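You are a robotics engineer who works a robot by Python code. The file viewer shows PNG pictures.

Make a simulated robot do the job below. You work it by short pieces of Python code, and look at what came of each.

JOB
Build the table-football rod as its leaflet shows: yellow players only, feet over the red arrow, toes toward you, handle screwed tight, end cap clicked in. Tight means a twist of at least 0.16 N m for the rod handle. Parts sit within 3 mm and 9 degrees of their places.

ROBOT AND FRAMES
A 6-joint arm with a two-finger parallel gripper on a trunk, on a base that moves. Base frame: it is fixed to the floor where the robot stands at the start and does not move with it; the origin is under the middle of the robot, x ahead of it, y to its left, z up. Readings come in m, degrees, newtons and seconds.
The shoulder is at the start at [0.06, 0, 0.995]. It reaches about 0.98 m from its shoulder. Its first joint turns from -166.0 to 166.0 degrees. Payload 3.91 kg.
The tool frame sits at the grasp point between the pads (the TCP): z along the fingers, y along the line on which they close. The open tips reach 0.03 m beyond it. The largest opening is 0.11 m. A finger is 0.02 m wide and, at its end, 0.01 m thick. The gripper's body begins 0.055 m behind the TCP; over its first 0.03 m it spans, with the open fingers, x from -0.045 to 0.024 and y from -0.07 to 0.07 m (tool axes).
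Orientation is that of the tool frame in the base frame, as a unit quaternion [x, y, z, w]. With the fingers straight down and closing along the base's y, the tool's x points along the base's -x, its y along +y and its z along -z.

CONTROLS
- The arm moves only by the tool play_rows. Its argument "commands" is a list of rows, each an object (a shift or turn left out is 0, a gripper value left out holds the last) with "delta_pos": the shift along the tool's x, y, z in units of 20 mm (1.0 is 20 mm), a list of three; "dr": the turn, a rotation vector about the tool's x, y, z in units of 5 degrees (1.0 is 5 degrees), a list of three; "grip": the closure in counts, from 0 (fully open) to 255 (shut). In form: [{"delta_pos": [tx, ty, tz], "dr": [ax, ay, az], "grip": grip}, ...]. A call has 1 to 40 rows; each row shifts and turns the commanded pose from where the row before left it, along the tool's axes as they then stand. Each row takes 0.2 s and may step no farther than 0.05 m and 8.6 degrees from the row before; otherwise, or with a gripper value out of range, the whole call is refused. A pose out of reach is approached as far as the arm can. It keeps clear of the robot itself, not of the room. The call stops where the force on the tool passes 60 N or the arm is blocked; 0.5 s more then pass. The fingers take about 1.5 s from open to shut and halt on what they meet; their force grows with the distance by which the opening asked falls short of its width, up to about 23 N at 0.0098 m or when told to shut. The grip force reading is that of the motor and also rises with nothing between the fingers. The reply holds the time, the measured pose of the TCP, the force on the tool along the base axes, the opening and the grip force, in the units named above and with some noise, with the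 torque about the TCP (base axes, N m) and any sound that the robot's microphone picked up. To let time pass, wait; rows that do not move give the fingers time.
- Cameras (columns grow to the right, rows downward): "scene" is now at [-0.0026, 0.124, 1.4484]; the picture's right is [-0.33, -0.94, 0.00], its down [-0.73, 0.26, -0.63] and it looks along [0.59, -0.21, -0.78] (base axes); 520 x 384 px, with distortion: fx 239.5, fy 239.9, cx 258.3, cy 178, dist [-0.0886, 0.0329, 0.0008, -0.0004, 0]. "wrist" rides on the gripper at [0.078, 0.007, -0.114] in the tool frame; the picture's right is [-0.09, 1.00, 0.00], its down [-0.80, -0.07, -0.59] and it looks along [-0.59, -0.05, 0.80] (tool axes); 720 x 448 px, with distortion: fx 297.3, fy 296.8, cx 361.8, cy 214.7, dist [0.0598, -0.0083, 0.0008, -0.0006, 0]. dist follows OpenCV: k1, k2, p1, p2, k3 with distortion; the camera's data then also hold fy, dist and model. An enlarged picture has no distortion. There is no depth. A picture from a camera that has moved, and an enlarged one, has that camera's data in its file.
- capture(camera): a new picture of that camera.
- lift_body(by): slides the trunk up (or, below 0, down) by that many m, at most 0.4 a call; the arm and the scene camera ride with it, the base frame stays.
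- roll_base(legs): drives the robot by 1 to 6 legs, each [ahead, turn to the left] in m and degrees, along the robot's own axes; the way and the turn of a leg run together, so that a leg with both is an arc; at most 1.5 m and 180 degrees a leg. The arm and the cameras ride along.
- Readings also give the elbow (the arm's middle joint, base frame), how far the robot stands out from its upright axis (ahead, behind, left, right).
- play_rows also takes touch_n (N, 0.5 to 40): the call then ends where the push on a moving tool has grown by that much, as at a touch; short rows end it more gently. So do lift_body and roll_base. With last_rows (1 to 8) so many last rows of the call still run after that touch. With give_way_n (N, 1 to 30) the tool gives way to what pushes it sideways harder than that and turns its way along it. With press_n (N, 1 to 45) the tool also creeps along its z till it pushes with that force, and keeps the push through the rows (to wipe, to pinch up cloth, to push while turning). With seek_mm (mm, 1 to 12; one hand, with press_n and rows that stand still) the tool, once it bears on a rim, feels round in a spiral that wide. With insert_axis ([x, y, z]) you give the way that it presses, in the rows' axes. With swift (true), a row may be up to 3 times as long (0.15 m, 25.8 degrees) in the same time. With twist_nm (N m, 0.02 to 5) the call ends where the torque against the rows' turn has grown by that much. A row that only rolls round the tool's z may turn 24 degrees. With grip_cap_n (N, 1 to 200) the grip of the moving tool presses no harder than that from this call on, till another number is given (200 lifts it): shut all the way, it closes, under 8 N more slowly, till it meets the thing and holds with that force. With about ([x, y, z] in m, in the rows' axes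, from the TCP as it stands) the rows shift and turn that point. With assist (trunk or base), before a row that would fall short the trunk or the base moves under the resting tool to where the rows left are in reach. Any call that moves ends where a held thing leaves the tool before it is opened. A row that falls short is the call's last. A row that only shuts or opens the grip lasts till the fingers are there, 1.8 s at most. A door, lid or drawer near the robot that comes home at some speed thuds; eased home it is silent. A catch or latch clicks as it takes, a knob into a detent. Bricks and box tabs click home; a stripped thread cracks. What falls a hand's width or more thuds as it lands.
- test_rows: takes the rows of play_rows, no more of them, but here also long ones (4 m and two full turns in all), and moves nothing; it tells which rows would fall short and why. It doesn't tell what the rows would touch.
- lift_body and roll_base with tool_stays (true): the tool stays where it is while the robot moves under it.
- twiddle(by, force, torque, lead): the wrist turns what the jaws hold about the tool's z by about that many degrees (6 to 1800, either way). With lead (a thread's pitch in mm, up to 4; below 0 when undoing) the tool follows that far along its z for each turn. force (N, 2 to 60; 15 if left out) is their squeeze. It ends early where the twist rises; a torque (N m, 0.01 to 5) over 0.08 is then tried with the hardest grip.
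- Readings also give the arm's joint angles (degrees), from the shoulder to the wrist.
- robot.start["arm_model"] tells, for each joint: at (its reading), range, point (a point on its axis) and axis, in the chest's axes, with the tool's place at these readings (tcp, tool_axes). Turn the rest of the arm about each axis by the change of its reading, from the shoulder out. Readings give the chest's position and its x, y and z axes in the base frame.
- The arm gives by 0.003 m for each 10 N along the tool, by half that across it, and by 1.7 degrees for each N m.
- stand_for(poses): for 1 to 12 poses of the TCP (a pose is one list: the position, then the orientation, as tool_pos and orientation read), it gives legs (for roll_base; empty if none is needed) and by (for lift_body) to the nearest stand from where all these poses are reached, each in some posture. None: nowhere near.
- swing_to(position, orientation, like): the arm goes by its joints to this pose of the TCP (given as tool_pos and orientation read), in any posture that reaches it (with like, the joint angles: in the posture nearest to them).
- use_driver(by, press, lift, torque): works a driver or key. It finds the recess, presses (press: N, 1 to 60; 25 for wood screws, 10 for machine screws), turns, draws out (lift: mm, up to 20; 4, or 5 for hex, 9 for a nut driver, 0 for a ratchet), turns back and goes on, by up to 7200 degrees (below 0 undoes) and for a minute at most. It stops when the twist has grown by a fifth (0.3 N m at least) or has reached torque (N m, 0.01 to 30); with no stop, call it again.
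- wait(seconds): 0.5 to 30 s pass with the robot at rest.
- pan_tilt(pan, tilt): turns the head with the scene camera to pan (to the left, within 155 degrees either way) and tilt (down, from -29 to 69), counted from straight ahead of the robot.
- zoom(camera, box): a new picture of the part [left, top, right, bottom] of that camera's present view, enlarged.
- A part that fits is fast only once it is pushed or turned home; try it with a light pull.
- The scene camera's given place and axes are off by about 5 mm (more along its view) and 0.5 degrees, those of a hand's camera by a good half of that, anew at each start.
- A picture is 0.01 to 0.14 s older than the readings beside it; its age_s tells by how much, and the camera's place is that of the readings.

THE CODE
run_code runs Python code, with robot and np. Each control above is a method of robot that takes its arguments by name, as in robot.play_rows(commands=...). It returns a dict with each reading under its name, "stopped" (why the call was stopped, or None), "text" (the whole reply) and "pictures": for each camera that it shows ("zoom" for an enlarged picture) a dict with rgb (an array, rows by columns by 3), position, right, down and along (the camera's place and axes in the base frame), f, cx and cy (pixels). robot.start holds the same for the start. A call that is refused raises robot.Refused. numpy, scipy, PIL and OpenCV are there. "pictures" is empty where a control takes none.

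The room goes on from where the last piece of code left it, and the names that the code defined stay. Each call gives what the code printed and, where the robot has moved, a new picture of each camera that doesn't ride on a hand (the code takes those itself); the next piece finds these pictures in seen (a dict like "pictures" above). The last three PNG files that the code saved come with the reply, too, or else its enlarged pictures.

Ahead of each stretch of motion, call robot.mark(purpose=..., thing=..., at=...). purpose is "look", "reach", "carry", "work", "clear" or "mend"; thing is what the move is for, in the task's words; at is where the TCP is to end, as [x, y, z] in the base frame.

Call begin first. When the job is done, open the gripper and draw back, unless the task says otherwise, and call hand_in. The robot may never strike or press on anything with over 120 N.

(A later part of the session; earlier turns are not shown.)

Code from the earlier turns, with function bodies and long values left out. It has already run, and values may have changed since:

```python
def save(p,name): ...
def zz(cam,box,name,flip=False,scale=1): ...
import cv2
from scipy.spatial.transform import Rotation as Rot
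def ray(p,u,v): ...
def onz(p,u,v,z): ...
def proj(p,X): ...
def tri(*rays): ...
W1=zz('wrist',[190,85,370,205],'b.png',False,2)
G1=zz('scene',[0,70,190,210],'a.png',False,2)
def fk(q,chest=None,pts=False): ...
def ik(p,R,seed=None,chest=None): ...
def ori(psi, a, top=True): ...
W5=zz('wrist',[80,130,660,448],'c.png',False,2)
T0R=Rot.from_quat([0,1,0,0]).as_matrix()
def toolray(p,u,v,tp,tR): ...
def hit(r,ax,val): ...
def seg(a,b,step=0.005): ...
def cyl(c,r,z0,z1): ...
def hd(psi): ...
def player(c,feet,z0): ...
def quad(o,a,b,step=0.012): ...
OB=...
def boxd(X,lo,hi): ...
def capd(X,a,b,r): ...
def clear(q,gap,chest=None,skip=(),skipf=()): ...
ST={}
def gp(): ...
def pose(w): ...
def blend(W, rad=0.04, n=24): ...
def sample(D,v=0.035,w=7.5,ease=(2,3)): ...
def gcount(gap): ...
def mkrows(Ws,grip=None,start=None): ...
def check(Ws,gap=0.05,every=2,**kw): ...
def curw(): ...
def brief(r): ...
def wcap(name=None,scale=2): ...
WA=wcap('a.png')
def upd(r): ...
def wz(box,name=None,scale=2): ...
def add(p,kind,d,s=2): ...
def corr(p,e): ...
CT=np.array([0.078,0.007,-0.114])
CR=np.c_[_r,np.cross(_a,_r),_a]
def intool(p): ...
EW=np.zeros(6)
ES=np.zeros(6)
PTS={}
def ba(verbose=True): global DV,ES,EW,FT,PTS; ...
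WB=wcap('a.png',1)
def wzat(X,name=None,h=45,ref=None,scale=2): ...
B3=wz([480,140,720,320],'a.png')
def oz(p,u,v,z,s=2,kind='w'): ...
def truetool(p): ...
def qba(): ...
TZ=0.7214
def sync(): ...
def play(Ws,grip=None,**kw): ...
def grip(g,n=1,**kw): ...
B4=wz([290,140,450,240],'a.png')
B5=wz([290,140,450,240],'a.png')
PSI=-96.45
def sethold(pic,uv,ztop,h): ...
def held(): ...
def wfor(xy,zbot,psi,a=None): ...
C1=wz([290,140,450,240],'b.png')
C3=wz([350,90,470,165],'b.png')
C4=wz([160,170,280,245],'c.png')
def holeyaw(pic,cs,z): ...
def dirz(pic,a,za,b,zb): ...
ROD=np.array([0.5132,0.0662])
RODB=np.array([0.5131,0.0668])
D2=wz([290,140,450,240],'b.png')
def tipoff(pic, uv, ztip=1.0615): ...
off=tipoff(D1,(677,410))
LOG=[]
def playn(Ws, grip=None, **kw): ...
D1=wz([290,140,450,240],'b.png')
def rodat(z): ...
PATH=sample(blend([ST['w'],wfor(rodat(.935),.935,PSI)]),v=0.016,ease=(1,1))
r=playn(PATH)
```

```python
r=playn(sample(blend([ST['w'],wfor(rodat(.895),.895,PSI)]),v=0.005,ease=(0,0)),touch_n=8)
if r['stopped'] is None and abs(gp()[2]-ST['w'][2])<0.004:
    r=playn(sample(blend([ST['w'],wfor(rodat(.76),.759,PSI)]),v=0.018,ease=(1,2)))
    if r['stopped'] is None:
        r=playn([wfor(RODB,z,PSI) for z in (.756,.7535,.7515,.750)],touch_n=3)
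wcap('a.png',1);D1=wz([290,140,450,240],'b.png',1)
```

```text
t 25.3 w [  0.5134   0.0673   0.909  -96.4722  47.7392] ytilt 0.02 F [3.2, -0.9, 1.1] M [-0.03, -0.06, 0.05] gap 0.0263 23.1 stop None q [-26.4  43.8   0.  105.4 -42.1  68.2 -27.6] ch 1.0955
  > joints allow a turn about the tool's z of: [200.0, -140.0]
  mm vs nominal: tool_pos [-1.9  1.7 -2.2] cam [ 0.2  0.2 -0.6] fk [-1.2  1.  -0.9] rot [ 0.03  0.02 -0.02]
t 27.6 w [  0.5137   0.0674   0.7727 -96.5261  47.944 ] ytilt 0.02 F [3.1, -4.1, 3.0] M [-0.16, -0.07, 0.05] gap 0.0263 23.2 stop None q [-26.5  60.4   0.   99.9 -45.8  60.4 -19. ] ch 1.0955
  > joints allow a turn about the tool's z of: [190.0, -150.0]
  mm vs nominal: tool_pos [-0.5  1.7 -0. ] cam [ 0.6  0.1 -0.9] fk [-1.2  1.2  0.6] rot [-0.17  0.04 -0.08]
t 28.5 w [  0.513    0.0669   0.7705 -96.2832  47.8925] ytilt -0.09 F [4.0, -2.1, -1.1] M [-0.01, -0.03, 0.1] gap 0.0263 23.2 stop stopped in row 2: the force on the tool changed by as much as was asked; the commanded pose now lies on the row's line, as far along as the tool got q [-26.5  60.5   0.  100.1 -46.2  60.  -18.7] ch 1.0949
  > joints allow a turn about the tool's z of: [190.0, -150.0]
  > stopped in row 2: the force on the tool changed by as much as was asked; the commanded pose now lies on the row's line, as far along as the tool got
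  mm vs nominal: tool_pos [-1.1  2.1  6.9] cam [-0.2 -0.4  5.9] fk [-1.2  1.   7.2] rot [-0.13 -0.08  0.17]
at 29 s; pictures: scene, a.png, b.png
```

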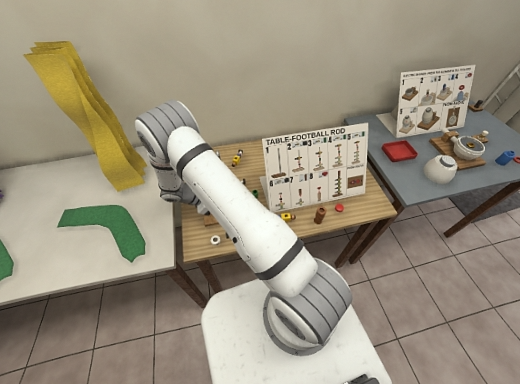

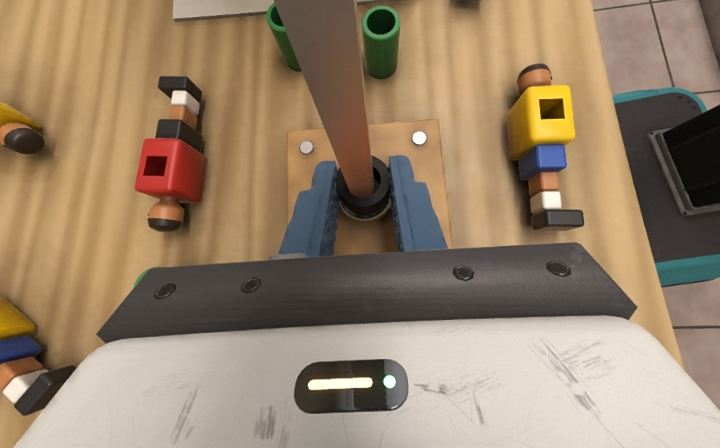

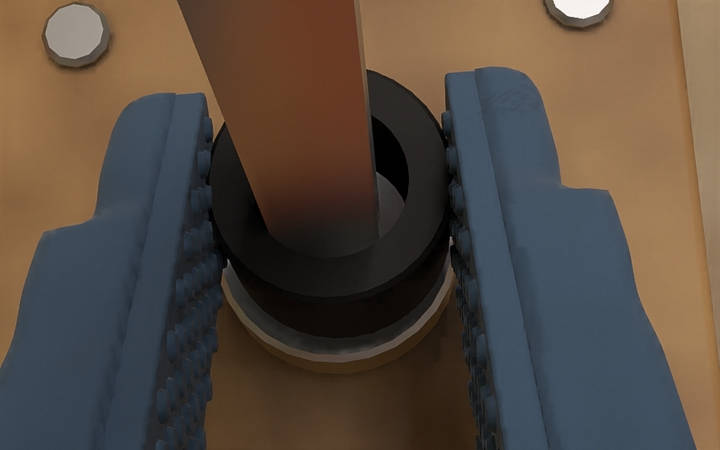

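```python
ST['nom']=pose(wfor(RODB,.756,PSI))
w=wfor(RODB+[.0005,-.0004],.7518,PSI)
r=playn([w,w])
G44=gcount(.044)
robot.mark(purpose='clear',thing='black bumper',at=(pose(w)[0]+[.004,.036,.03]).tolist())
r=grip(G44)
E0=wz([290,140,450,240],'c.png',1)
def back(w,d,up):
    w=np.array(w,float).copy();w[:3]+=-hd(w[3])*d+[0,0,up];return w
wg=np.array([.3999,.0376,.741,-100.4,48])
PATH=sample(blend([w,back(w,.042,.03),back(wg,.045,.055),wg],[.02,.03]),v=0.025,ease=(1,4))
check(PATH,.044,2)
robot.mark(purpose='reach',thing='yellow player',at=pose(wg)[0].tolist())
r=playn(PATH)
E1=wz([280,130,460,270],'b.png')
```

```text
t 29.1 w [  0.5133   0.0676   0.7681 -96.4301  48.042 ] ytilt 0.03 F [2.2, -2.1, 1.7] M [-0.1, -0.02, 0.01] gap 0.0263 23.3 stop None q [-26.6  61.2   0.   99.5 -46.1  60.3 -18.6] ch 1.095
  > joints allow a turn about the tool's z of: [190.0, -150.0]
  mm vs nominal: tool_pos [-0.7  1.7  1.5] cam [-0.4  0.7  1.7] fk [-1.7  2.2  1.6] rot [-0.27  0.06  0.02]
t 29.8 w [  0.513    0.0684   0.7682 -96.2697  47.8355] ytilt 0.13 F [-1.1, 0.9, 0.7] M [0.0, -0.02, 0.0] gap 0.0444 0.0 stop None q [-26.5  61.    0.   99.6 -45.9  60.  -19. ] ch 1.0949
  > mean force: [0.57, -0.64, 0.23]
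  > joints allow a turn about the tool's z of: [190.0, -150.0]
0 [  0.515   0.076   0.773 -96.45   47.771] [-27.  61.   0.  99. -45.  61. -20.]  [(0.013, 'rod', 'finger'), (0.021, 'stand', 'finger')]
2 [  0.503   0.105   0.796 -96.997  47.802] [-30.  58.   0.  99. -41.  63. -20.]  [(0.015, 'rod', 'finger'), (0.044, 'stand', 'finger')]
4 [  0.458   0.094   0.796 -98.603  47.896] [-31.  56.   0. 107. -41.  60. -15.]  [(0.018, 'rod', 'finger'), (0.037, 'p1', 'finger')]
6 [   0.416    0.08     0.791 -100.103   47.983] [-32.  54.   0. 114. -41.  56. -10.]  [(0.033, 'p1', 'finger'), (0.037, 'rod', 'body')]
8 [   0.403    0.055    0.762 -100.4     48.   ] [-30.  58.   0. 116. -46.  52.  -6.]  [(0.01, 'p1', 'finger'), (0.028, 'table', 'finger')]
10 [   0.4      0.04     0.745 -100.4     48.   ] [-29.  60.   0. 117. -49.  50.  -3.]  [(0.01, 'p1', 'finger'), (0.01, 'table', 'finger')]
11 [   0.4      0.038    0.741 -100.4     48.   ] [-29.  60.   0. 117. -49.  50.  -3.]  [(0.009, 'table', 'finger'), (0.01, 'p1', 'finger')]
t 32.7 w [   0.3996    0.0389    0.7425 -100.4109   47.8595] ytilt 0.29 F [0.1, 0.3, 0.6] M [-0.04, 0.0, 0.01] gap 0.0444 0.0 stop None q [-28.8  60.1   0.  117.  -48.7  49.8  -3.3] ch 1.0949
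  > joints allow a turn about the tool's z of: [170.0, -170.0]
  mm vs nominal: tool_pos [-0.3  1.8  2.5] cam [-0.3  1.3  1.6] fk [-1.5  1.5  2.4] rot [ 0.19  0.26 -0.01]
at 33 s; pictures: scene, c.png, b.png
```

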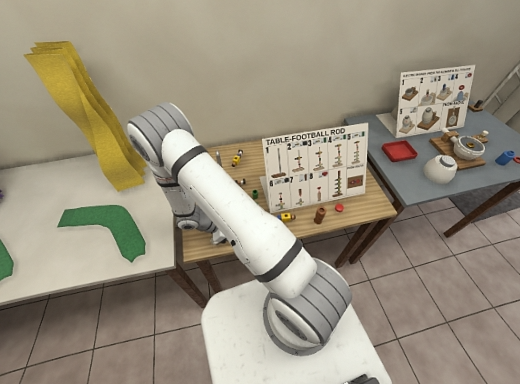

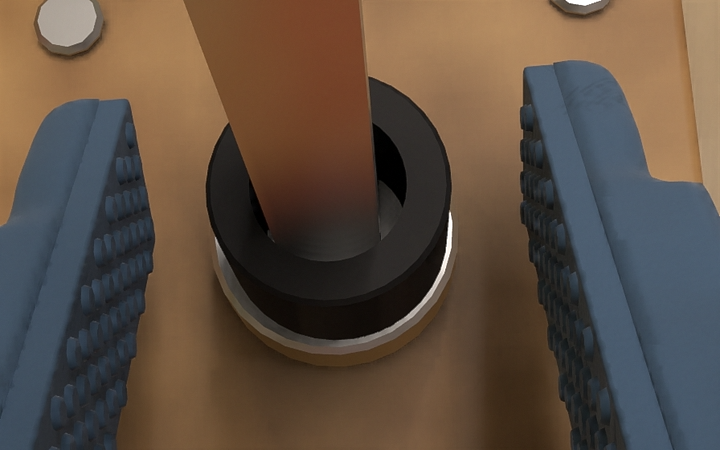

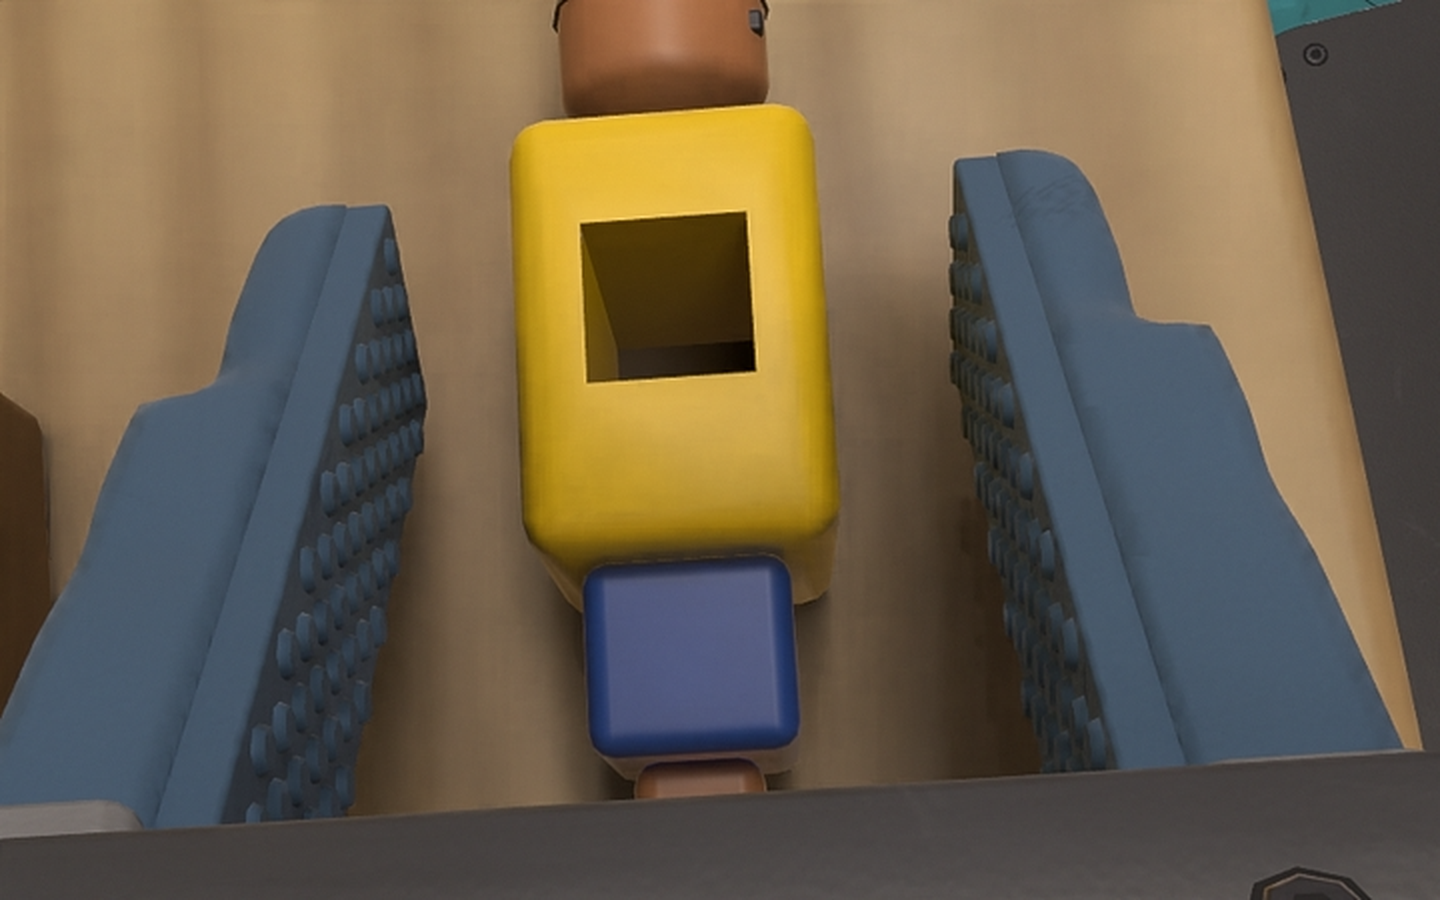

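```python
r=grip(255)
BOX=[290,130,450,230]
E2=wz(BOX,'b.png')
def sqhole(pic,near=None):
    im=pic['rgb'].astype(np.float32);Rr=cv2.GaussianBlur(im[...,0],(0,0),0.8)
    if near is None: near=proj(corr(intool(pic),EW),[0.009,0,0.012])
    x0,y0=int(near[0]),int(near[1])
    yel=(im[...,0]>150)&(im[...,2]<0.45*im[...,0])&(im[...,1]>0.7*im[...,0])
    th=0.74*np.median(Rr[yel])
    n,lab=cv2.connectedComponents((Rr<th).astype(np.uint8));m=(lab==lab[y0,x0]).astype(np.uint8)
    c=max(cv2.findContours(m,cv2.RETR_EXTERNAL,cv2.CHAIN_APPROX_NONE)[0],key=len)
    ap=cv2.approxPolyDP(cv2.convexHull(c),0.04*cv2.arcLength(c,True),True)[:,0].astype(float);c=c[:,0].astype(float)
    assert len(ap)==4,ap
    L=[]
    for i in range(4):
        a,b=ap[i],ap[(i+1)%4];d=(b-a)/np.linalg.norm(b-a);t=(c-a)@d/np.linalg.norm(b-a);nn=np.array([-d[1],d[0]])
        s=c[(t>.12)&(t<.88)&(np.abs((c-a)@nn)<3)];mu=s.mean(0);nn=np.linalg.svd(s-mu)[2][1]
        if nn@(mu-ap.mean(0))<0:nn=-nn
        L.append((nn,nn@mu+0.3))
    return np.array([np.linalg.solve(np.array([L[i-1][0],L[i][0]]),[L[i-1][1],L[i][1]]) for i in range(4)])*2+.5
cs=sqhole(E2);print(cs)
print(holeyaw(E2,cs,.7532));print(holeyaw(E1,sqhole(E1),.7532))
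```

```text
t 33.7 w [   0.3995    0.0389    0.7425 -100.4026   47.8597] ytilt 0.29 F [-0.5, -0.7, 1.4] M [-0.02, -0.02, -0.01] gap 0.0236 23.2 stop None q [-28.8  60.1   0.  117.  -48.7  49.8  -3.3] ch 1.0949
  > mean force: [-0.1, -0.07, 0.3]
  > joints allow a turn about the tool's z of: [170.0, -170.0]
[[762.5648 297.9322]
 [777.0906 522.9195]
 [540.2253 538.5432]
 [530.6205 314.7067]]
(array([0.3994, 0.0387, 0.7532]), array([79.4, 79.3, 79.3, 79.4]), array([0.0125, 0.0125, 0.0125, 0.0125]))
(array([0.3997, 0.0385, 0.7532]), array([79.6, 79.4, 79.4, 79.3]), array([0.0125, 0.0125, 0.0125, 0.0124]))
at 34 s; pictures: scene, b.png
```

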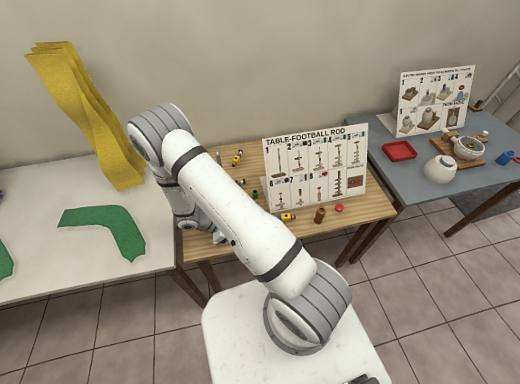

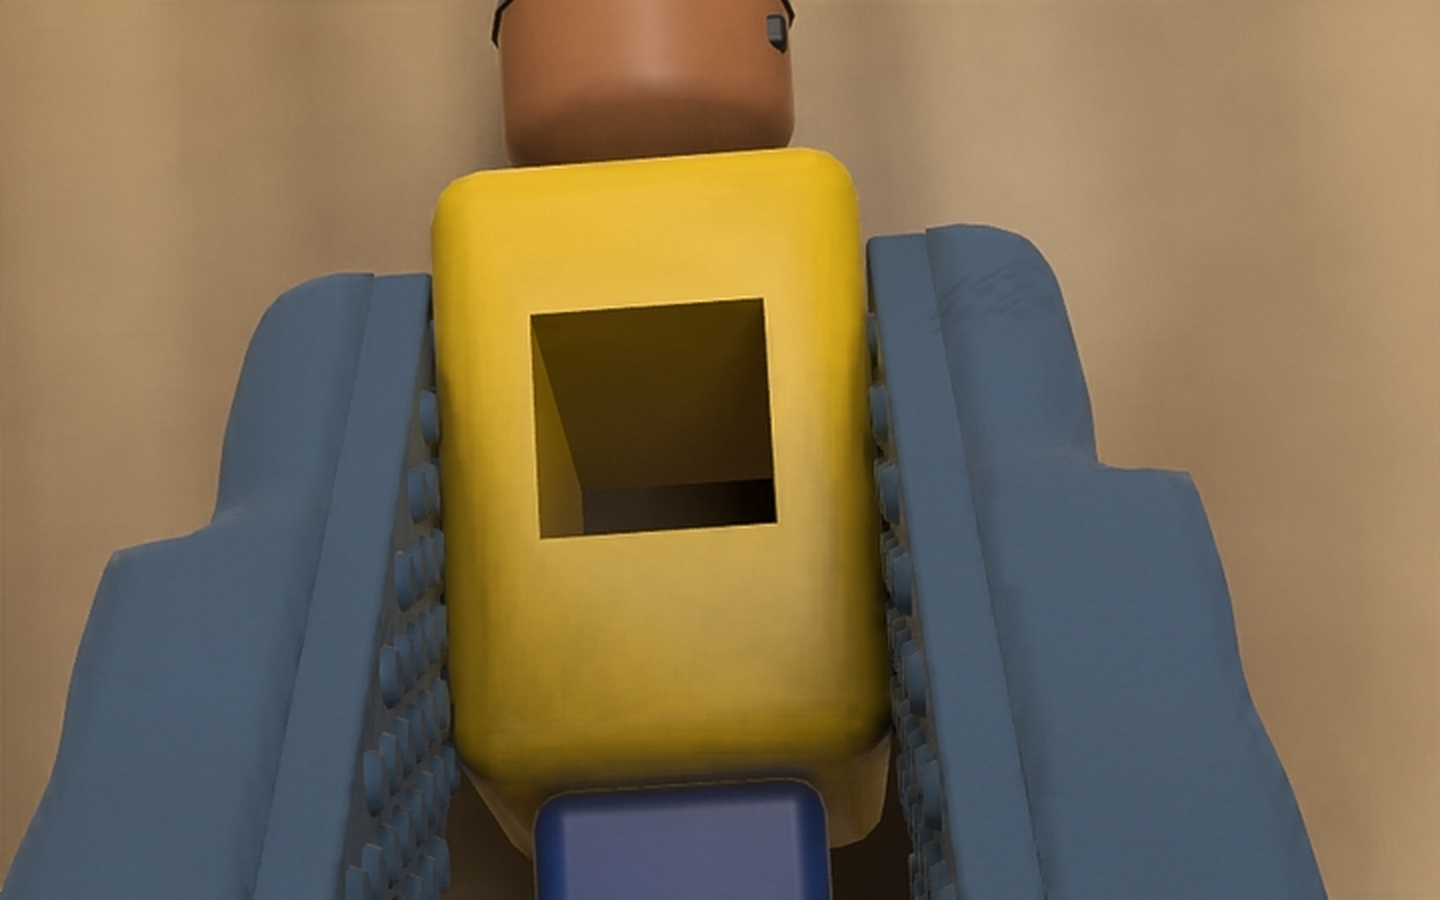

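```python
def estp():
    f=fk(ST['q'],ST['ch'])[0]
    return np.mean([ST['tp']-[-.0004,.0015,0],ST['p']-[.0005,.0004,0],f-[-.0009,.001,.0005]],axis=0)
def renom(k=1.0):
    p,R=ST['nom'];dv=Rot.from_matrix(ST['R']@R.T).as_rotvec()
    ST['nom']=(p+k*(estp()-p),Rot.from_rotvec(k*dv).as_matrix()@R)
def heldest():
    t=estp()+ST['R']@ST['top'];a=ST['R']@ST['ax'];b=t-a*ST['h']
    print('held bottom',b,'off rod mm',np.round((b[:2]-ROD)*1e3,1),'axis',a);return b
sethold(E2,cs.mean(0),.7530,.032)
OB.pop('p1');w=ST['w'];renom(.8)
robot.mark(purpose='carry',thing='yellow player',at=pose(wfor(ROD,.7695,PSI))[0].tolist())
PATH=sample(blend([w,back(w,0,.06),[.42,.06,1.07,-99,48],wfor(ROD-[.045,0],1.088,PSI),wfor(ROD,1.088,PSI),wfor(ROD,1.066,PSI)],[.03,.04,.02,.012]),v=0.035)
check(PATH,.025,2)
```

```text
hold [0.008  0.0002 0.0132] [ 0.7415  0.0051 -0.6709] offset from gp [-0.0002 -0.0003  0.0105]
0 [   0.4      0.038    0.752 -100.4     48.   ] [-29.  59.   0. 118. -49.  50.  -4.]  [(0.018, 'table', 'finger'), (0.031, 'stand', 'body')]
2 [   0.401    0.039    0.808 -100.342   48.   ] [-29.  51.   0. 121. -46.  53.  -8.]  [(0.032, 'rod', 'body'), (0.067, 'stand', 'finger')]
4 [   0.405    0.044    0.874 -100.02    48.   ] [-29.  41.   0. 123. -42.  59. -14.]  [(0.029, 'rod', 'body'), (0.126, 'stand', 'finger')]
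6 [  0.41    0.049   0.94  -99.675  48.   ] [-29.  33.   0. 123. -39.  66. -21.]  [(0.025, 'rod', 'body'), (0.174, 'leaflet', 'finger')]
8 [  0.415   0.055   1.007 -99.33   48.   ] [-30.  25.   0. 121. -37.  73. -27.]  [(0.026, 'rod', 'body'), (0.198, 'leaflet', 'finger')]
10 [  0.428   0.061   1.071 -98.564  47.974] [-30.  19.   0. 116. -36.  81. -34.]  [(0.049, 'rod', 'finger'), (0.218, 'leaflet', 'finger')]
12 [  0.481   0.066   1.109 -96.479  47.861] [-28.  21.   0. 106. -38.  86. -41.]  [(0.033, 'rod', 'finger'), (0.212, 'leaflet', 'finger')]
14 [  0.513   0.066   1.096 -96.45   47.86 ] [-26.  26.   0. 101. -39.  85. -43.]  [(0.02, 'rod', 'finger'), (0.194, 'leaflet', 'finger')]
15 [  0.513   0.066   1.088 -96.45   47.86 ] [-26.  26.   0. 102. -39.  84. -42.]  [(0.012, 'rod', 'finger'), (0.19, 'leaflet', 'finger')]
at 34 s; pictures: none, as the robot has not moved
```

```python
PATH=sample(blend([w,back(w,0,.06),[.41,.06,1.07,-99,48],wfor(ROD-[.045,0],1.088,PSI),wfor(ROD,1.088,PSI),wfor(ROD,1.066,PSI)],[.03,.04,.02,.012]),v=0.035,ease=(2,5))
r=playn(PATH);heldest()
E3=wz(BOX,'b.png');print(sqhole(E3))
wcap('a.png',1)
```

```text
t 37.6 w [  0.5128   0.0674   1.0891 -96.5184  47.8472] ytilt 0.06 F [-0.5, 0.3, -0.4] M [-0.05, -0.02, -0.01] gap 0.0236 22.5 stop None q [-26.4  26.3   0.  101.5 -38.7  84.7 -41.9] ch 1.0949
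  > joints allow a turn about the tool's z of: [210.0, -130.0]
  mm vs nominal: tool_pos [-0.5  2.4  1.4] cam [-0.4  0.9  1.6] fk [-1.4  1.7  1.6] rot [ 0.02  0.05 -0.07]
held bottom [0.5126 0.0669 1.0674] off rod mm [-0.6  0.7] axis [-0.0042  0.0003  1.    ]
[[762.6311 297.7385]
 [776.4739 518.9448]
 [540.1628 537.029 ]
 [530.3786 314.7745]]
at 38 s; pictures: scene, b.png, a.png
```

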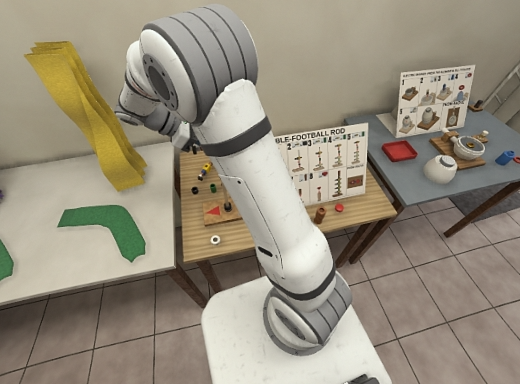

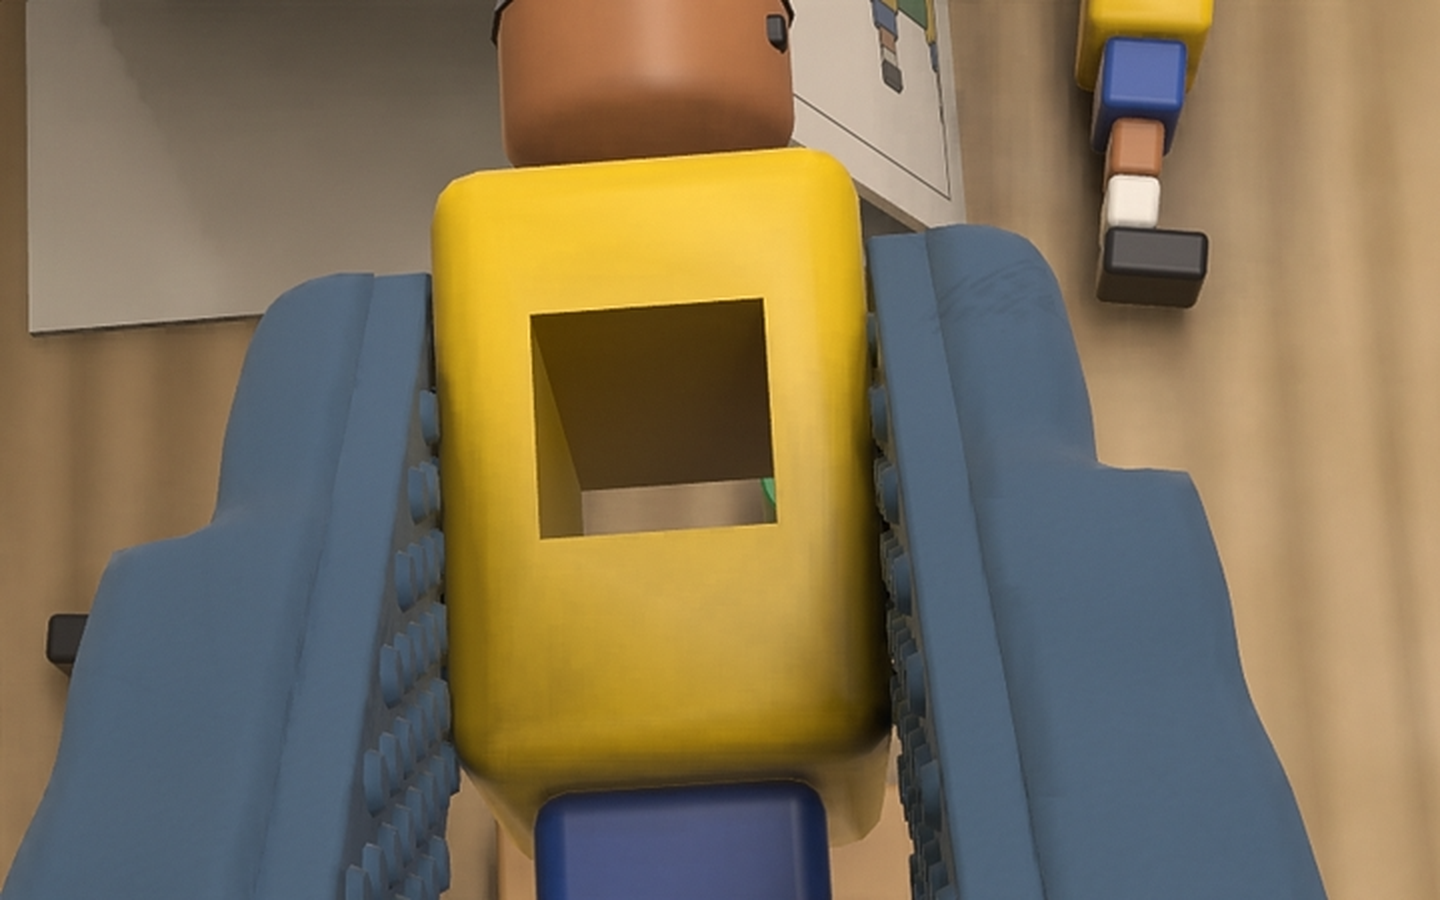

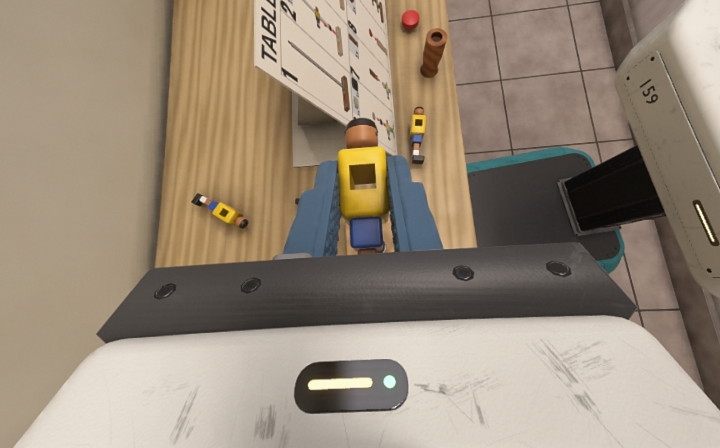

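```python
print('lc resid',proj(corr(E3,EW),PTS['lc'])*2+.5-[949,198])
renom(.8)
def zs(a,b,st=0.005):
    n=int(np.ceil(abs(a-b)/st));return np.linspace(a,b,n+1)[1:]
r=playn([wfor(ROD,z,PSI) for z in zs(1.067,1.026)],touch_n=8);heldest()
E4=wz(BOX,'b.png')
```

```text
lc resid [ 1.2786 -5.4211]
t 39.8 w [  0.5131   0.0665   1.0485 -96.3669  47.8894] ytilt -0.05 F [3.5, 2.4, 1.1] M [-0.03, -0.06, 0.08] gap 0.0236 22.7 stop None q [-26.4  29.5   0.  103.7 -39.3  80.4 -38.5] ch 1.0949
  > joints allow a turn about the tool's z of: [210.0, -130.0]
  mm vs nominal: tool_pos [0.2 0.5 1. ] cam [-0.2  0.   1. ] fk [-1.4  1.3  0.5] rot [-0.03 -0.04  0.08]
held bottom [0.513  0.0658 1.0266] off rod mm [-0.2 -0.4] axis [-0.0058  0.0012  1.    ]
at 40 s; pictures: scene, b.png
```

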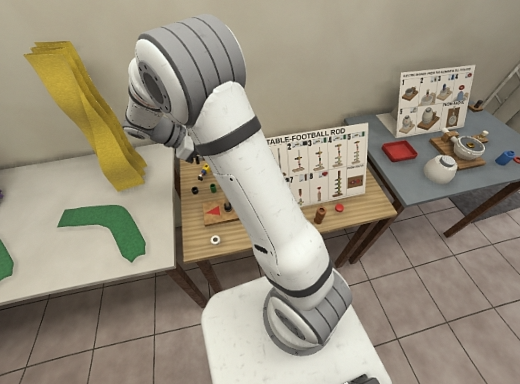

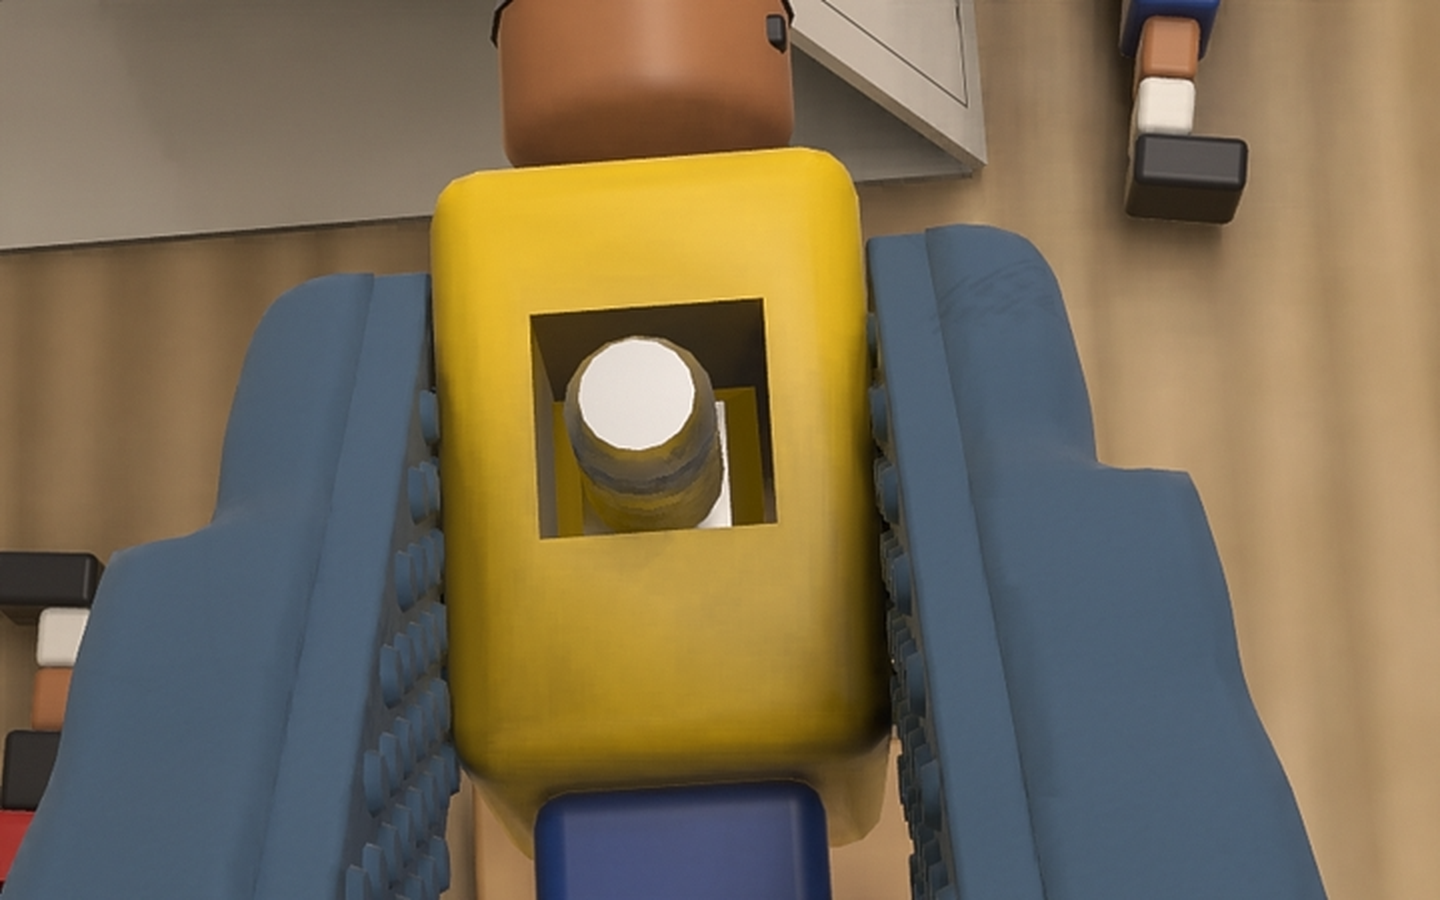

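```python
ROD=np.array([0.5136,0.0664]);RODB=ROD.copy()
r=playn(sample(blend([ST['w'],wfor(ROD,1.015,PSI),wfor(ROD,.7698,PSI)],.003),v=0.018,ease=(1,5)));heldest()
if r['stopped'] is None:
    robot.mark(purpose='clear',thing='yellow player',at=(ST['nom'][0]+[.004,.036,.03]).tolist())
    r=grip(G44)
E5=wz(BOX,'b.png',1)
OB['leaflet']=np.vstack([quad([.4475,-.0859,.725],[.1505,-.019,.258],[-.057,-.5,0],.008),quad([.64,-.17,.725],[-.08,.01,.2],[-.04,-.35,0])])
OB['P1']=player(ROD,83.5,.7695);OB['rod']=cyl(ROD,.008,.74,1.062)
for n in ('gN','gM','gF'): OB[n]=cyl(PTS[n],.012,TZ,.759)
for a in (48,52,56):
  for psi in (-16,-20,-24,-28,-32):
    p,R=pose([*PTS['gM'][:2],.750,psi,a]);q,c=ik(p,R,[0,58,0,131,-150,54,5],ST['ch']);print(a,psi,np.round(q),clear(q,.04,ST['ch'],skipf=('gM',))[:4])
```

```text
t 43.6 w [  0.513    0.0676   0.7922 -96.5435  47.9655] ytilt 0.35 F [-2.6, 0.6, 9.7] M [-0.05, 0.13, -0.03] gap 0.0236 22.8 stop None q [-26.3  58.1   0.  100.7 -45.2  61.5 -20.6] ch 1.0958
  > joints allow a turn about the tool's z of: [190.0, -150.0]
  mm vs nominal: tool_pos [1.2 1.3 2.8] cam [-0.5  0.9  0.9] fk [-0.4  1.   2.2] rot [-0.07  0.36 -0.09]
held bottom [0.5137 0.0665 0.7716] off rod mm [0.1 0.1] axis [0.0011 0.0017 1.    ]
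t 44.7 w [  0.5154   0.0678   0.7927 -96.5353  47.899 ] ytilt 0.27 F [-0.7, 0.4, 0.3] M [0.02, 0.0, 0.02] gap 0.0436 0.1 stop None q [-26.3  58.1   0.  100.8 -45.2  61.4 -20.5] ch 1.094
  > mean force: [-0.39, -0.09, 0.72]
  > joints allow a turn about the tool's z of: [190.0, -150.0]
48 -16 [   2.   59.    0.  133. -168.   59.    3.] [(0.004, 'P1', 'body'), (0.008, 'leaflet', 'body'), (0.015, 'gN', 'body'), (0.015, 'table', 'finger')]
48 -20 [   0.   59.    0.  133. -163.   59.    4.] [(-0.001, 'P1', 'body'), (0.01, 'leaflet', 'body'), (0.014, 'gN', 'body'), (0.015, 'table', 'finger')]
48 -24 [  -2.   58.    0.  132. -157.   57.    5.] [(-0.006, 'P1', 'body'), (0.013, 'leaflet', 'body'), (0.015, 'gN', 'body'), (0.016, 'table', 'finger')]
48 -28 [  -4.   58.    0.  131. -152.   56.    6.] [(-0.011, 'P1', 'body'), (0.015, 'gN', 'body'), (0.016, 'leaflet', 'body'), (0.016, 'table', 'finger')]
48 -32 [  -5.   58.    0.  130. -147.   55.    6.] [(-0.015, 'P1', 'body'), (0.015, 'rod', 'body'), (0.016, 'gN', 'body'), (0.017, 'table', 'finger')]
52 -16 [   2.   61.    0.  133. -168.   66.    4.] [(0.004, 'P1', 'body'), (0.01, 'leaflet', 'body'), (0.012, 'gN', 'body'), (0.015, 'table', 'finger')]
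52 -20 [  -1.   61.    0.  133. -162.   65.    5.] [(-0.001, 'P1', 'body'), (0.012, 'gN', 'body'), (0.013, 'leaflet', 'body'), (0.015, 'table', 'finger')]
52 -24 [  -3.   61.    0.  132. -157.   64.    6.] [(-0.006, 'P1', 'body'), (0.012, 'gN', 'body'), (0.016, 'leaflet', 'body'), (0.016, 'table', 'finger')]
52 -28 [  -5.   60.    0.  131. -151.   62.    7.] [(-0.011, 'P1', 'body'), (0.012, 'gN', 'body'), (0.016, 'table', 'finger'), (0.019, 'leaflet', 'body')]
52 -32 [  -6.   60.    0.  130. -146.   61.    8.] [(-0.016, 'P1', 'body'), (0.013, 'gN', 'body'), (0.015, 'rod', 'body'), (0.017, 'table', 'finger')]
56 -16 [   1.   63.    0.  133. -167.   72.    4.] [(0.004, 'P1', 'body'), (0.009, 'gN', 'body'), (0.013, 'leaflet', 'body'), (0.015, 'table', 'finger')]
56 -20 [  -1.   63.    0.  133. -162.   71.    6.] [(-0.001, 'P1', 'body'), (0.009, 'gN', 'body'), (0.015, 'leaflet', 'body'), (0.015, 'table', 'finger')]
56 -24 [  -3.   63.    0.  132. -156.   70.    7.] [(-0.006, 'P1', 'body'), (0.009, 'gN', 'body'), (0.015, 'table', 'finger'), (0.017, 'stand', 'body')]
56 -28 [  -5.   63.    0.  131. -150.   68.    8.] [(-0.011, 'P1', 'body'), (0.01, 'gN', 'body'), (0.016, 'p2', 'body'), (0.016, 'table', 'finger')]
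56 -32 [  -7.   63.    0.  130. -145.   66.    9.] [(-0.017, 'P1', 'body'), (0.01, 'gN', 'finger'), (0.015, 'rod', 'body'), (0.016, 'table', 'finger')]
at 45 s; pictures: scene, b.png
```

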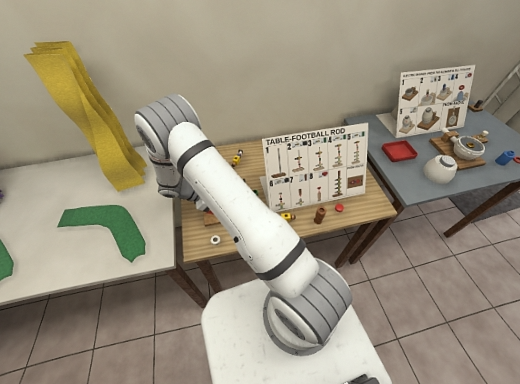

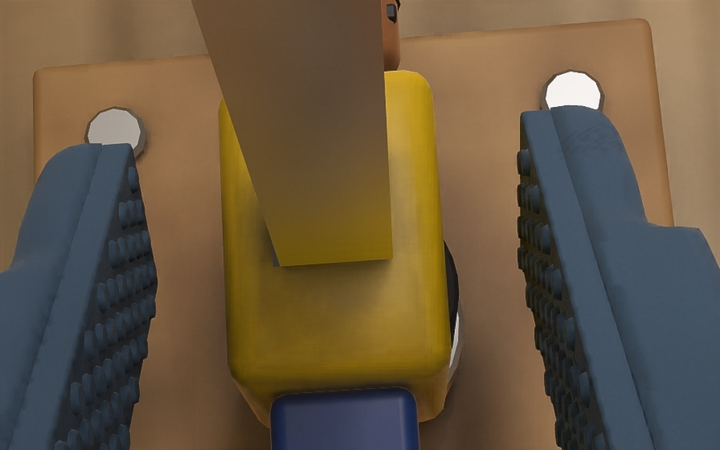

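```python
def tr(pic,u,v,s=2): return ray(corr(intool(pic),EW),u/s,v/s)
for n,uv in [('railFL',(298,538)),('railFR',(1163,487)),('railBL',(194,669)),('railBR',(1274,618)),('houL',(190,700)),('houR',(1270,650)),('houL2',(0,868)),('houR2',(1440,830))]:
    rr=tr(WA,*uv);print(n,hit(rr,0,.024),hit(rr,0,.03),hit(rr,2,-.055))
tp0=np.array([.3333,.2695,1.1256])
def gr(u,v): return toolray(corr(G1,ES),u/2,v/2,tp0,T0R)
for n,a,b in [('screwR',(719,473),(203,499)),('screwL2',(462,532),(961,457)),('led',(484,462),(771,734)),('tipR+',(862,618),(428,184)),('railFR',(762,485),(160,446)),('railBR',(748,430),(42,604))]:
    print(n,tri(gr(*a),tr(W5,*b)))
for uv in [(733,425),(700,288),(728,345),(735,350),(690,400),(266,440),(295,368)]:
    print(uv,[hit(gr(*uv),2,z) for z in (-0.08,-0.095,-0.11)])
SG=zz('scene',[150,130,240,215],'a.png',False,2)
```

```text
railFL [ 0.024  -0.0537 -0.0572] [ 0.03   -0.0469 -0.0634] [ 0.0219 -0.0561 -0.055 ]
railFR [ 0.024   0.0544 -0.0574] [ 0.03    0.049  -0.0636] [ 0.0217  0.0565 -0.055 ]
railBL [ 0.024  -0.0534 -0.0754] [ 0.03   -0.0466 -0.0796] [-0.0053 -0.0864 -0.055 ]
railBR [ 0.024   0.0537 -0.0757] [ 0.03    0.0483 -0.0798] [-0.0057  0.08   -0.055 ]
houL [ 0.024  -0.0511 -0.0789] [ 0.03   -0.0446 -0.0827] [-0.0137 -0.0921 -0.055 ]
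houR [ 0.024   0.0511 -0.0789] [ 0.03    0.046  -0.0827] [-0.0138  0.0827 -0.055 ]
houL2 [ 0.024  -0.056  -0.0922] [ 0.03   -0.0489 -0.0945] [-0.0731 -0.1703 -0.055 ]
houR2 [ 0.024   0.0521 -0.0928] [ 0.03    0.0469 -0.095 ] [-0.0778  0.1392 -0.055 ]
screwR (array([ 0.022 , -0.0467, -0.0639]), [0.0006604693170623732, 0.0006604693170623752])
screwL2 (array([ 0.0183,  0.0266, -0.0607]), [0.0006975931740397669, 0.0006975931740397721])
led (array([ 0.0212,  0.0065, -0.0867]), [2.940681609671049e-05, 2.9406816096736277e-05])
tipR+ (array([ 0.0071, -0.0575,  0.0317]), [0.00106266925149187, 0.001062669251491821])
railFR (array([ 0.0219, -0.0559, -0.0558]), [0.00038239624605010354, 0.00038239624605012436])
railBR (array([ 0.0179, -0.0592, -0.073 ]), [0.0015520876784636823, 0.0015520876784637073])
(733, 425) [array([ 0.0205, -0.0571, -0.08  ]), array([ 0.0395, -0.063 , -0.095 ]), array([ 0.0585, -0.0689, -0.11  ])]
(700, 288) [array([-0.0524, -0.0474, -0.08  ]), array([-0.029 , -0.0539, -0.095 ]), array([-0.0055, -0.0604, -0.11  ])]
(728, 345) [array([-0.0186, -0.0559, -0.08  ]), array([ 0.0028, -0.0619, -0.095 ]), array([ 0.0242, -0.0679, -0.11  ])]
(735, 350) [array([-0.0153, -0.058 , -0.08  ]), array([ 0.0059, -0.0639, -0.095 ]), array([ 0.0271, -0.0697, -0.11  ])]
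(690, 400) [array([ 0.0045, -0.0449, -0.08  ]), array([ 0.0245, -0.0516, -0.095 ]), array([ 0.0445, -0.0582, -0.11  ])]
(266, 440) [array([-0.0193,  0.0728, -0.08  ]), array([ 0.0021,  0.059 , -0.095 ]), array([ 0.0236,  0.0452, -0.11  ])]
(295, 368) [array([-0.0527,  0.0713, -0.08  ]), array([-0.0292,  0.0576, -0.095 ]), array([-0.0058,  0.0439, -0.11  ])]
at 45 s; pictures: a.png
```

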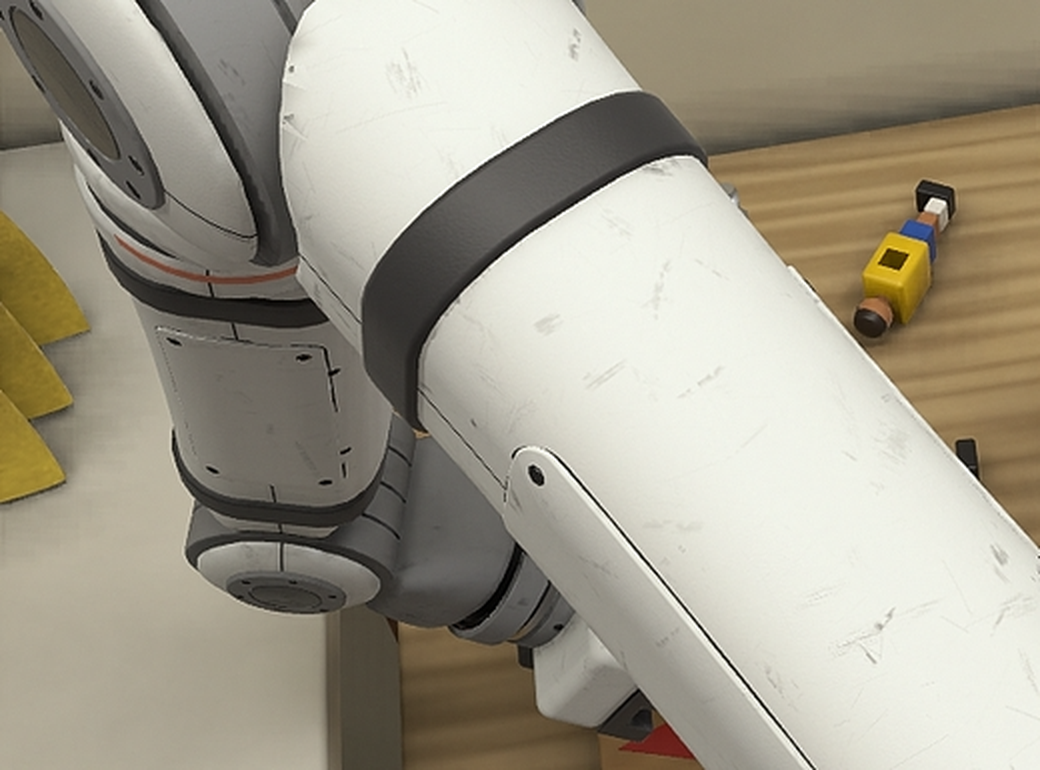

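```python
pe=estp()
for uv in [(537,708),(535,652),(590,728),(635,738),(600,728),(640,690)]:
    print(uv,hit(toolray(corr(SG,ES),uv[0]/2,uv[1]/2,pe,ST['R']),1,.056))
for y in (0.01,0.03): print('conn',hit(toolray(corr(SG,ES),260,332,pe,ST['R']),1,y),hit(toolray(corr(SG,ES),260,322,pe,ST['R']),1,y))
_,_,J=fk(ST['q'],ST['ch'],True)
def raydist(uv,a,b):
    o,d=ray(corr(SG,ES),uv[0]/2,uv[1]/2);e=(b-a)/np.linalg.norm(b-a);n=np.cross(d,e);n/=np.linalg.norm(n)
    X,_=tri((o,d),(a,e));return round(abs((a-o)@n),4),round((X-a)@e,3)
print('fore',raydist((175,420),J[5],J[4]),raydist((155,310),J[5],J[4]),raydist((390,440),J[5],J[4]),raydist((187,550),J[5],J[4]))
print('wrist',raydist((420,625),J[5],pe),raydist((490,643),J[5],pe))
o,d=ray(corr(SG,ES),145,296);ax6=np.cross(J[5]-J[4],pe-J[5]);ax6/=np.linalg.norm(ax6);X,e=tri((o,d),(J[5],ax6));print('wrist cap',np.linalg.norm(X-J[5]),e)
print('head len',dirz(C3,(837,364),.7532,(840,175),.7395),dirz(C4,(750,511),.7532,(1025,660),.737),dirz(B3,(1117,739),.7532,(1396,822),.739))
```

```text
(537, 708) [-0.0161  0.056  -0.1048]
(535, 652) [ 0.015   0.056  -0.1238]
(590, 728) [-0.0204  0.056  -0.0793]
(635, 738) [-0.02    0.056  -0.0595]
(600, 728) [-0.019   0.056  -0.0758]
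(640, 690) [ 0.0088  0.056  -0.0755]
conn [-0.0494  0.01   -0.0898] [-0.0375  0.01   -0.0967]
conn [-0.0252  0.03   -0.1051] [-0.0137  0.03   -0.1117]
fore (np.float64(0.031), np.float64(0.096)) (np.float64(0.027), np.float64(0.171)) (np.float64(0.033), np.float64(0.049)) (np.float64(0.0406), np.float64(-0.011))
wrist (np.float64(0.0324), np.float64(0.057)) (np.float64(0.0327), np.float64(0.086))
wrist cap 0.0341066322274342 [0.0009914074511613896, 0.0009914074511614102]
head len (np.float64(-104.88), np.float64(0.0381)) (np.float64(141.06), np.float64(0.039)) (np.float64(-98.45), np.float64(0.0413))
at 45 s; pictures: none, as the robot has not moved
```

```python
def clear(q,gap,chest=None,skip=(),skipf=()):
    p,R,J=fk(q,chest,True);res=[]
    for n,X in OB.items():
        if n in skip: continue
        L=(X-p)@R;La=L.copy();La[:,1]=np.abs(La[:,1])
        rr=np.hypot(L[:,0],L[:,1]);Lc=(L-CT)@CR
        parts={'body':boxd(L,[-.025,-.058,-.12],[.025,.058,-.055]),'conn':boxd(L,[-.046,-.025,-.11],[0,.025,-.065]),
          'cam':np.minimum(boxd(Lc,[-.024,-.018,-.032],[.024,.018,.004]),boxd(L,[.03,-.003,-.145],[.085,.017,-.112])),
          'flange':boxd(np.c_[rr,L[:,2]],[-1,-.18],[.038,-.10]),'wrist':capd(X,J[5],J[5]+R[:,2]*.01,.05),'fore':capd(X,J[4],J[5],.042),'fore2':capd(X,J[3],J[4],.06),'upper':capd(X,J[1],J[3],.065)}
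        if n not in skipf: parts['finger']=np.minimum(boxd(La,[-.01,gap/2,0],[.01,gap/2+.012,.03]),boxd(La,[-.01,gap/2,-.055],[.01,gap/2+.018,0.012]))
        k=min(parts,key=lambda k:parts[k].min());res.append((round(float(parts[k].min()),3),n,k))
    return sorted(res)
OB['P2']=player(ROD,83.5,.8395);OB['P3']=player(ROD,83.5,.9095)
for a in (45,48,52):
  for psi in (-20,-22,-24,-140,-150,-160,-170):
    p,R=pose([*PTS['gM'][:2],.752,psi,a]);q,c=ik(p,R,[0,58,0,131,-150,54,5] if psi>-90 else [0,60,0,90,-20,70,-20],ST['ch']);print(a,psi,np.round(q),clear(q,.04,ST['ch'],skipf=('gM','table'))[:4])
OB.pop('P2');OB.pop('P3');
```

```text
45 -20 [   0.   57.    0.  132. -163.   54.    4.] [(0.006, 'P1', 'body'), (0.006, 'P2', 'body'), (0.01, 'leaflet', 'body'), (0.024, 'gN', 'finger')]
45 -22 [  -0.   57.    0.  132. -160.   53.    4.] [(0.003, 'P1', 'body'), (0.003, 'P2', 'body'), (0.011, 'leaflet', 'body'), (0.023, 'gN', 'finger')]
45 -24 [  -1.   57.    0.  132. -158.   53.    4.] [(0.001, 'P1', 'body'), (0.001, 'P2', 'body'), (0.013, 'leaflet', 'body'), (0.023, 'gN', 'finger')]
45 -140 [ -4.  68.   0.  81. -26.  72. -18.] [(0.011, 'rod', 'fore'), (0.016, 'gN', 'finger'), (0.028, 'P2', 'body'), (0.03, 'red', 'conn')]
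45 -150 [ -2.  69.   0.  77. -20.  76. -15.] [(0.017, 'rod', 'fore2'), (0.019, 'gN', 'finger'), (0.029, 'red', 'conn'), (0.031, 'stand', 'finger')]
45 -160 [  0.  71.   0.  74. -14.  79. -12.] [(0.023, 'gN', 'finger'), (0.028, 'rod', 'fore2'), (0.03, 'stand', 'finger'), (0.031, 'red', 'conn')]
45 -170 [ 3. 71.  0. 72. -9. 81. -8.] [(0.029, 'gN', 'finger'), (0.03, 'stand', 'finger'), (0.034, 'leaflet', 'cam'), (0.035, 'red', 'conn')]
48 -20 [   0.   58.    0.  133. -163.   58.    4.] [(0.006, 'P1', 'body'), (0.006, 'P2', 'body'), (0.012, 'leaflet', 'body'), (0.022, 'gN', 'finger')]
48 -22 [  -1.   58.    0.  132. -160.   58.    5.] [(0.003, 'P1', 'body'), (0.003, 'P2', 'body'), (0.013, 'leaflet', 'body'), (0.021, 'gN', 'finger')]
48 -24 [  -2.   58.    0.  132. -157.   57.    5.] [(0.001, 'P1', 'body'), (0.001, 'P2', 'body'), (0.015, 'leaflet', 'body'), (0.02, 'gN', 'finger')]
48 -140 [ -5.  70.   0.  79. -26.  75. -18.] [(0.003, 'rod', 'fore2'), (0.016, 'gN', 'finger'), (0.024, 'red', 'conn'), (0.031, 'P1', 'body')]
48 -150 [ -2.  71.   0.  75. -21.  79. -15.] [(0.009, 'rod', 'fore2'), (0.019, 'gN', 'finger'), (0.024, 'red', 'conn'), (0.031, 'stand', 'finger')]
48 -160 [  0.  72.   0.  72. -15.  83. -12.] [(0.021, 'rod', 'fore2'), (0.023, 'gN', 'finger'), (0.027, 'red', 'conn'), (0.03, 'stand', 'finger')]
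48 -170 [ 3. 73.  0. 69. -9. 85. -8.] [(0.029, 'gN', 'finger'), (0.029, 'stand', 'finger'), (0.03, 'red', 'conn'), (0.037, 'rod', 'fore2')]
52 -20 [  -1.   60.    0.  133. -162.   65.    5.] [(0.006, 'P1', 'body'), (0.008, 'P2', 'body'), (0.014, 'leaflet', 'finger'), (0.02, 'gN', 'body')]
52 -22 [  -2.   60.    0.  133. -159.   64.    6.] [(0.003, 'P1', 'body'), (0.006, 'P2', 'body'), (0.015, 'leaflet', 'finger'), (0.018, 'gN', 'finger')]
52 -24 [  -3.   60.    0.  132. -157.   63.    6.] [(0.001, 'P1', 'body'), (0.003, 'P2', 'body'), (0.016, 'leaflet', 'finger'), (0.018, 'gN', 'finger')]
52 -140 [ -5.  72.   0.  76. -27.  80. -18.] [(-0.009, 'rod', 'fore2'), (0.016, 'gN', 'finger'), (0.018, 'red', 'conn'), (0.031, 'stand', 'finger')]
52 -150 [ -3.  74.   0.  71. -21.  84. -15.] [(-0.0, 'rod', 'fore2'), (0.017, 'red', 'conn'), (0.019, 'gN', 'finger'), (0.03, 'stand', 'finger')]
52 -160 [ -0.  75.   0.  68. -15.  88. -12.] [(0.013, 'rod', 'fore2'), (0.021, 'red', 'conn'), (0.024, 'gN', 'finger'), (0.029, 'stand', 'finger')]
52 -170 [  2.  76.   0.  65. -10.  90.  -8.] [(0.023, 'red', 'conn'), (0.029, 'gN', 'finger'), (0.029, 'rod', 'fore2'), (0.029, 'stand', 'finger')]
at 45 s; pictures: none, as the robot has not moved
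```

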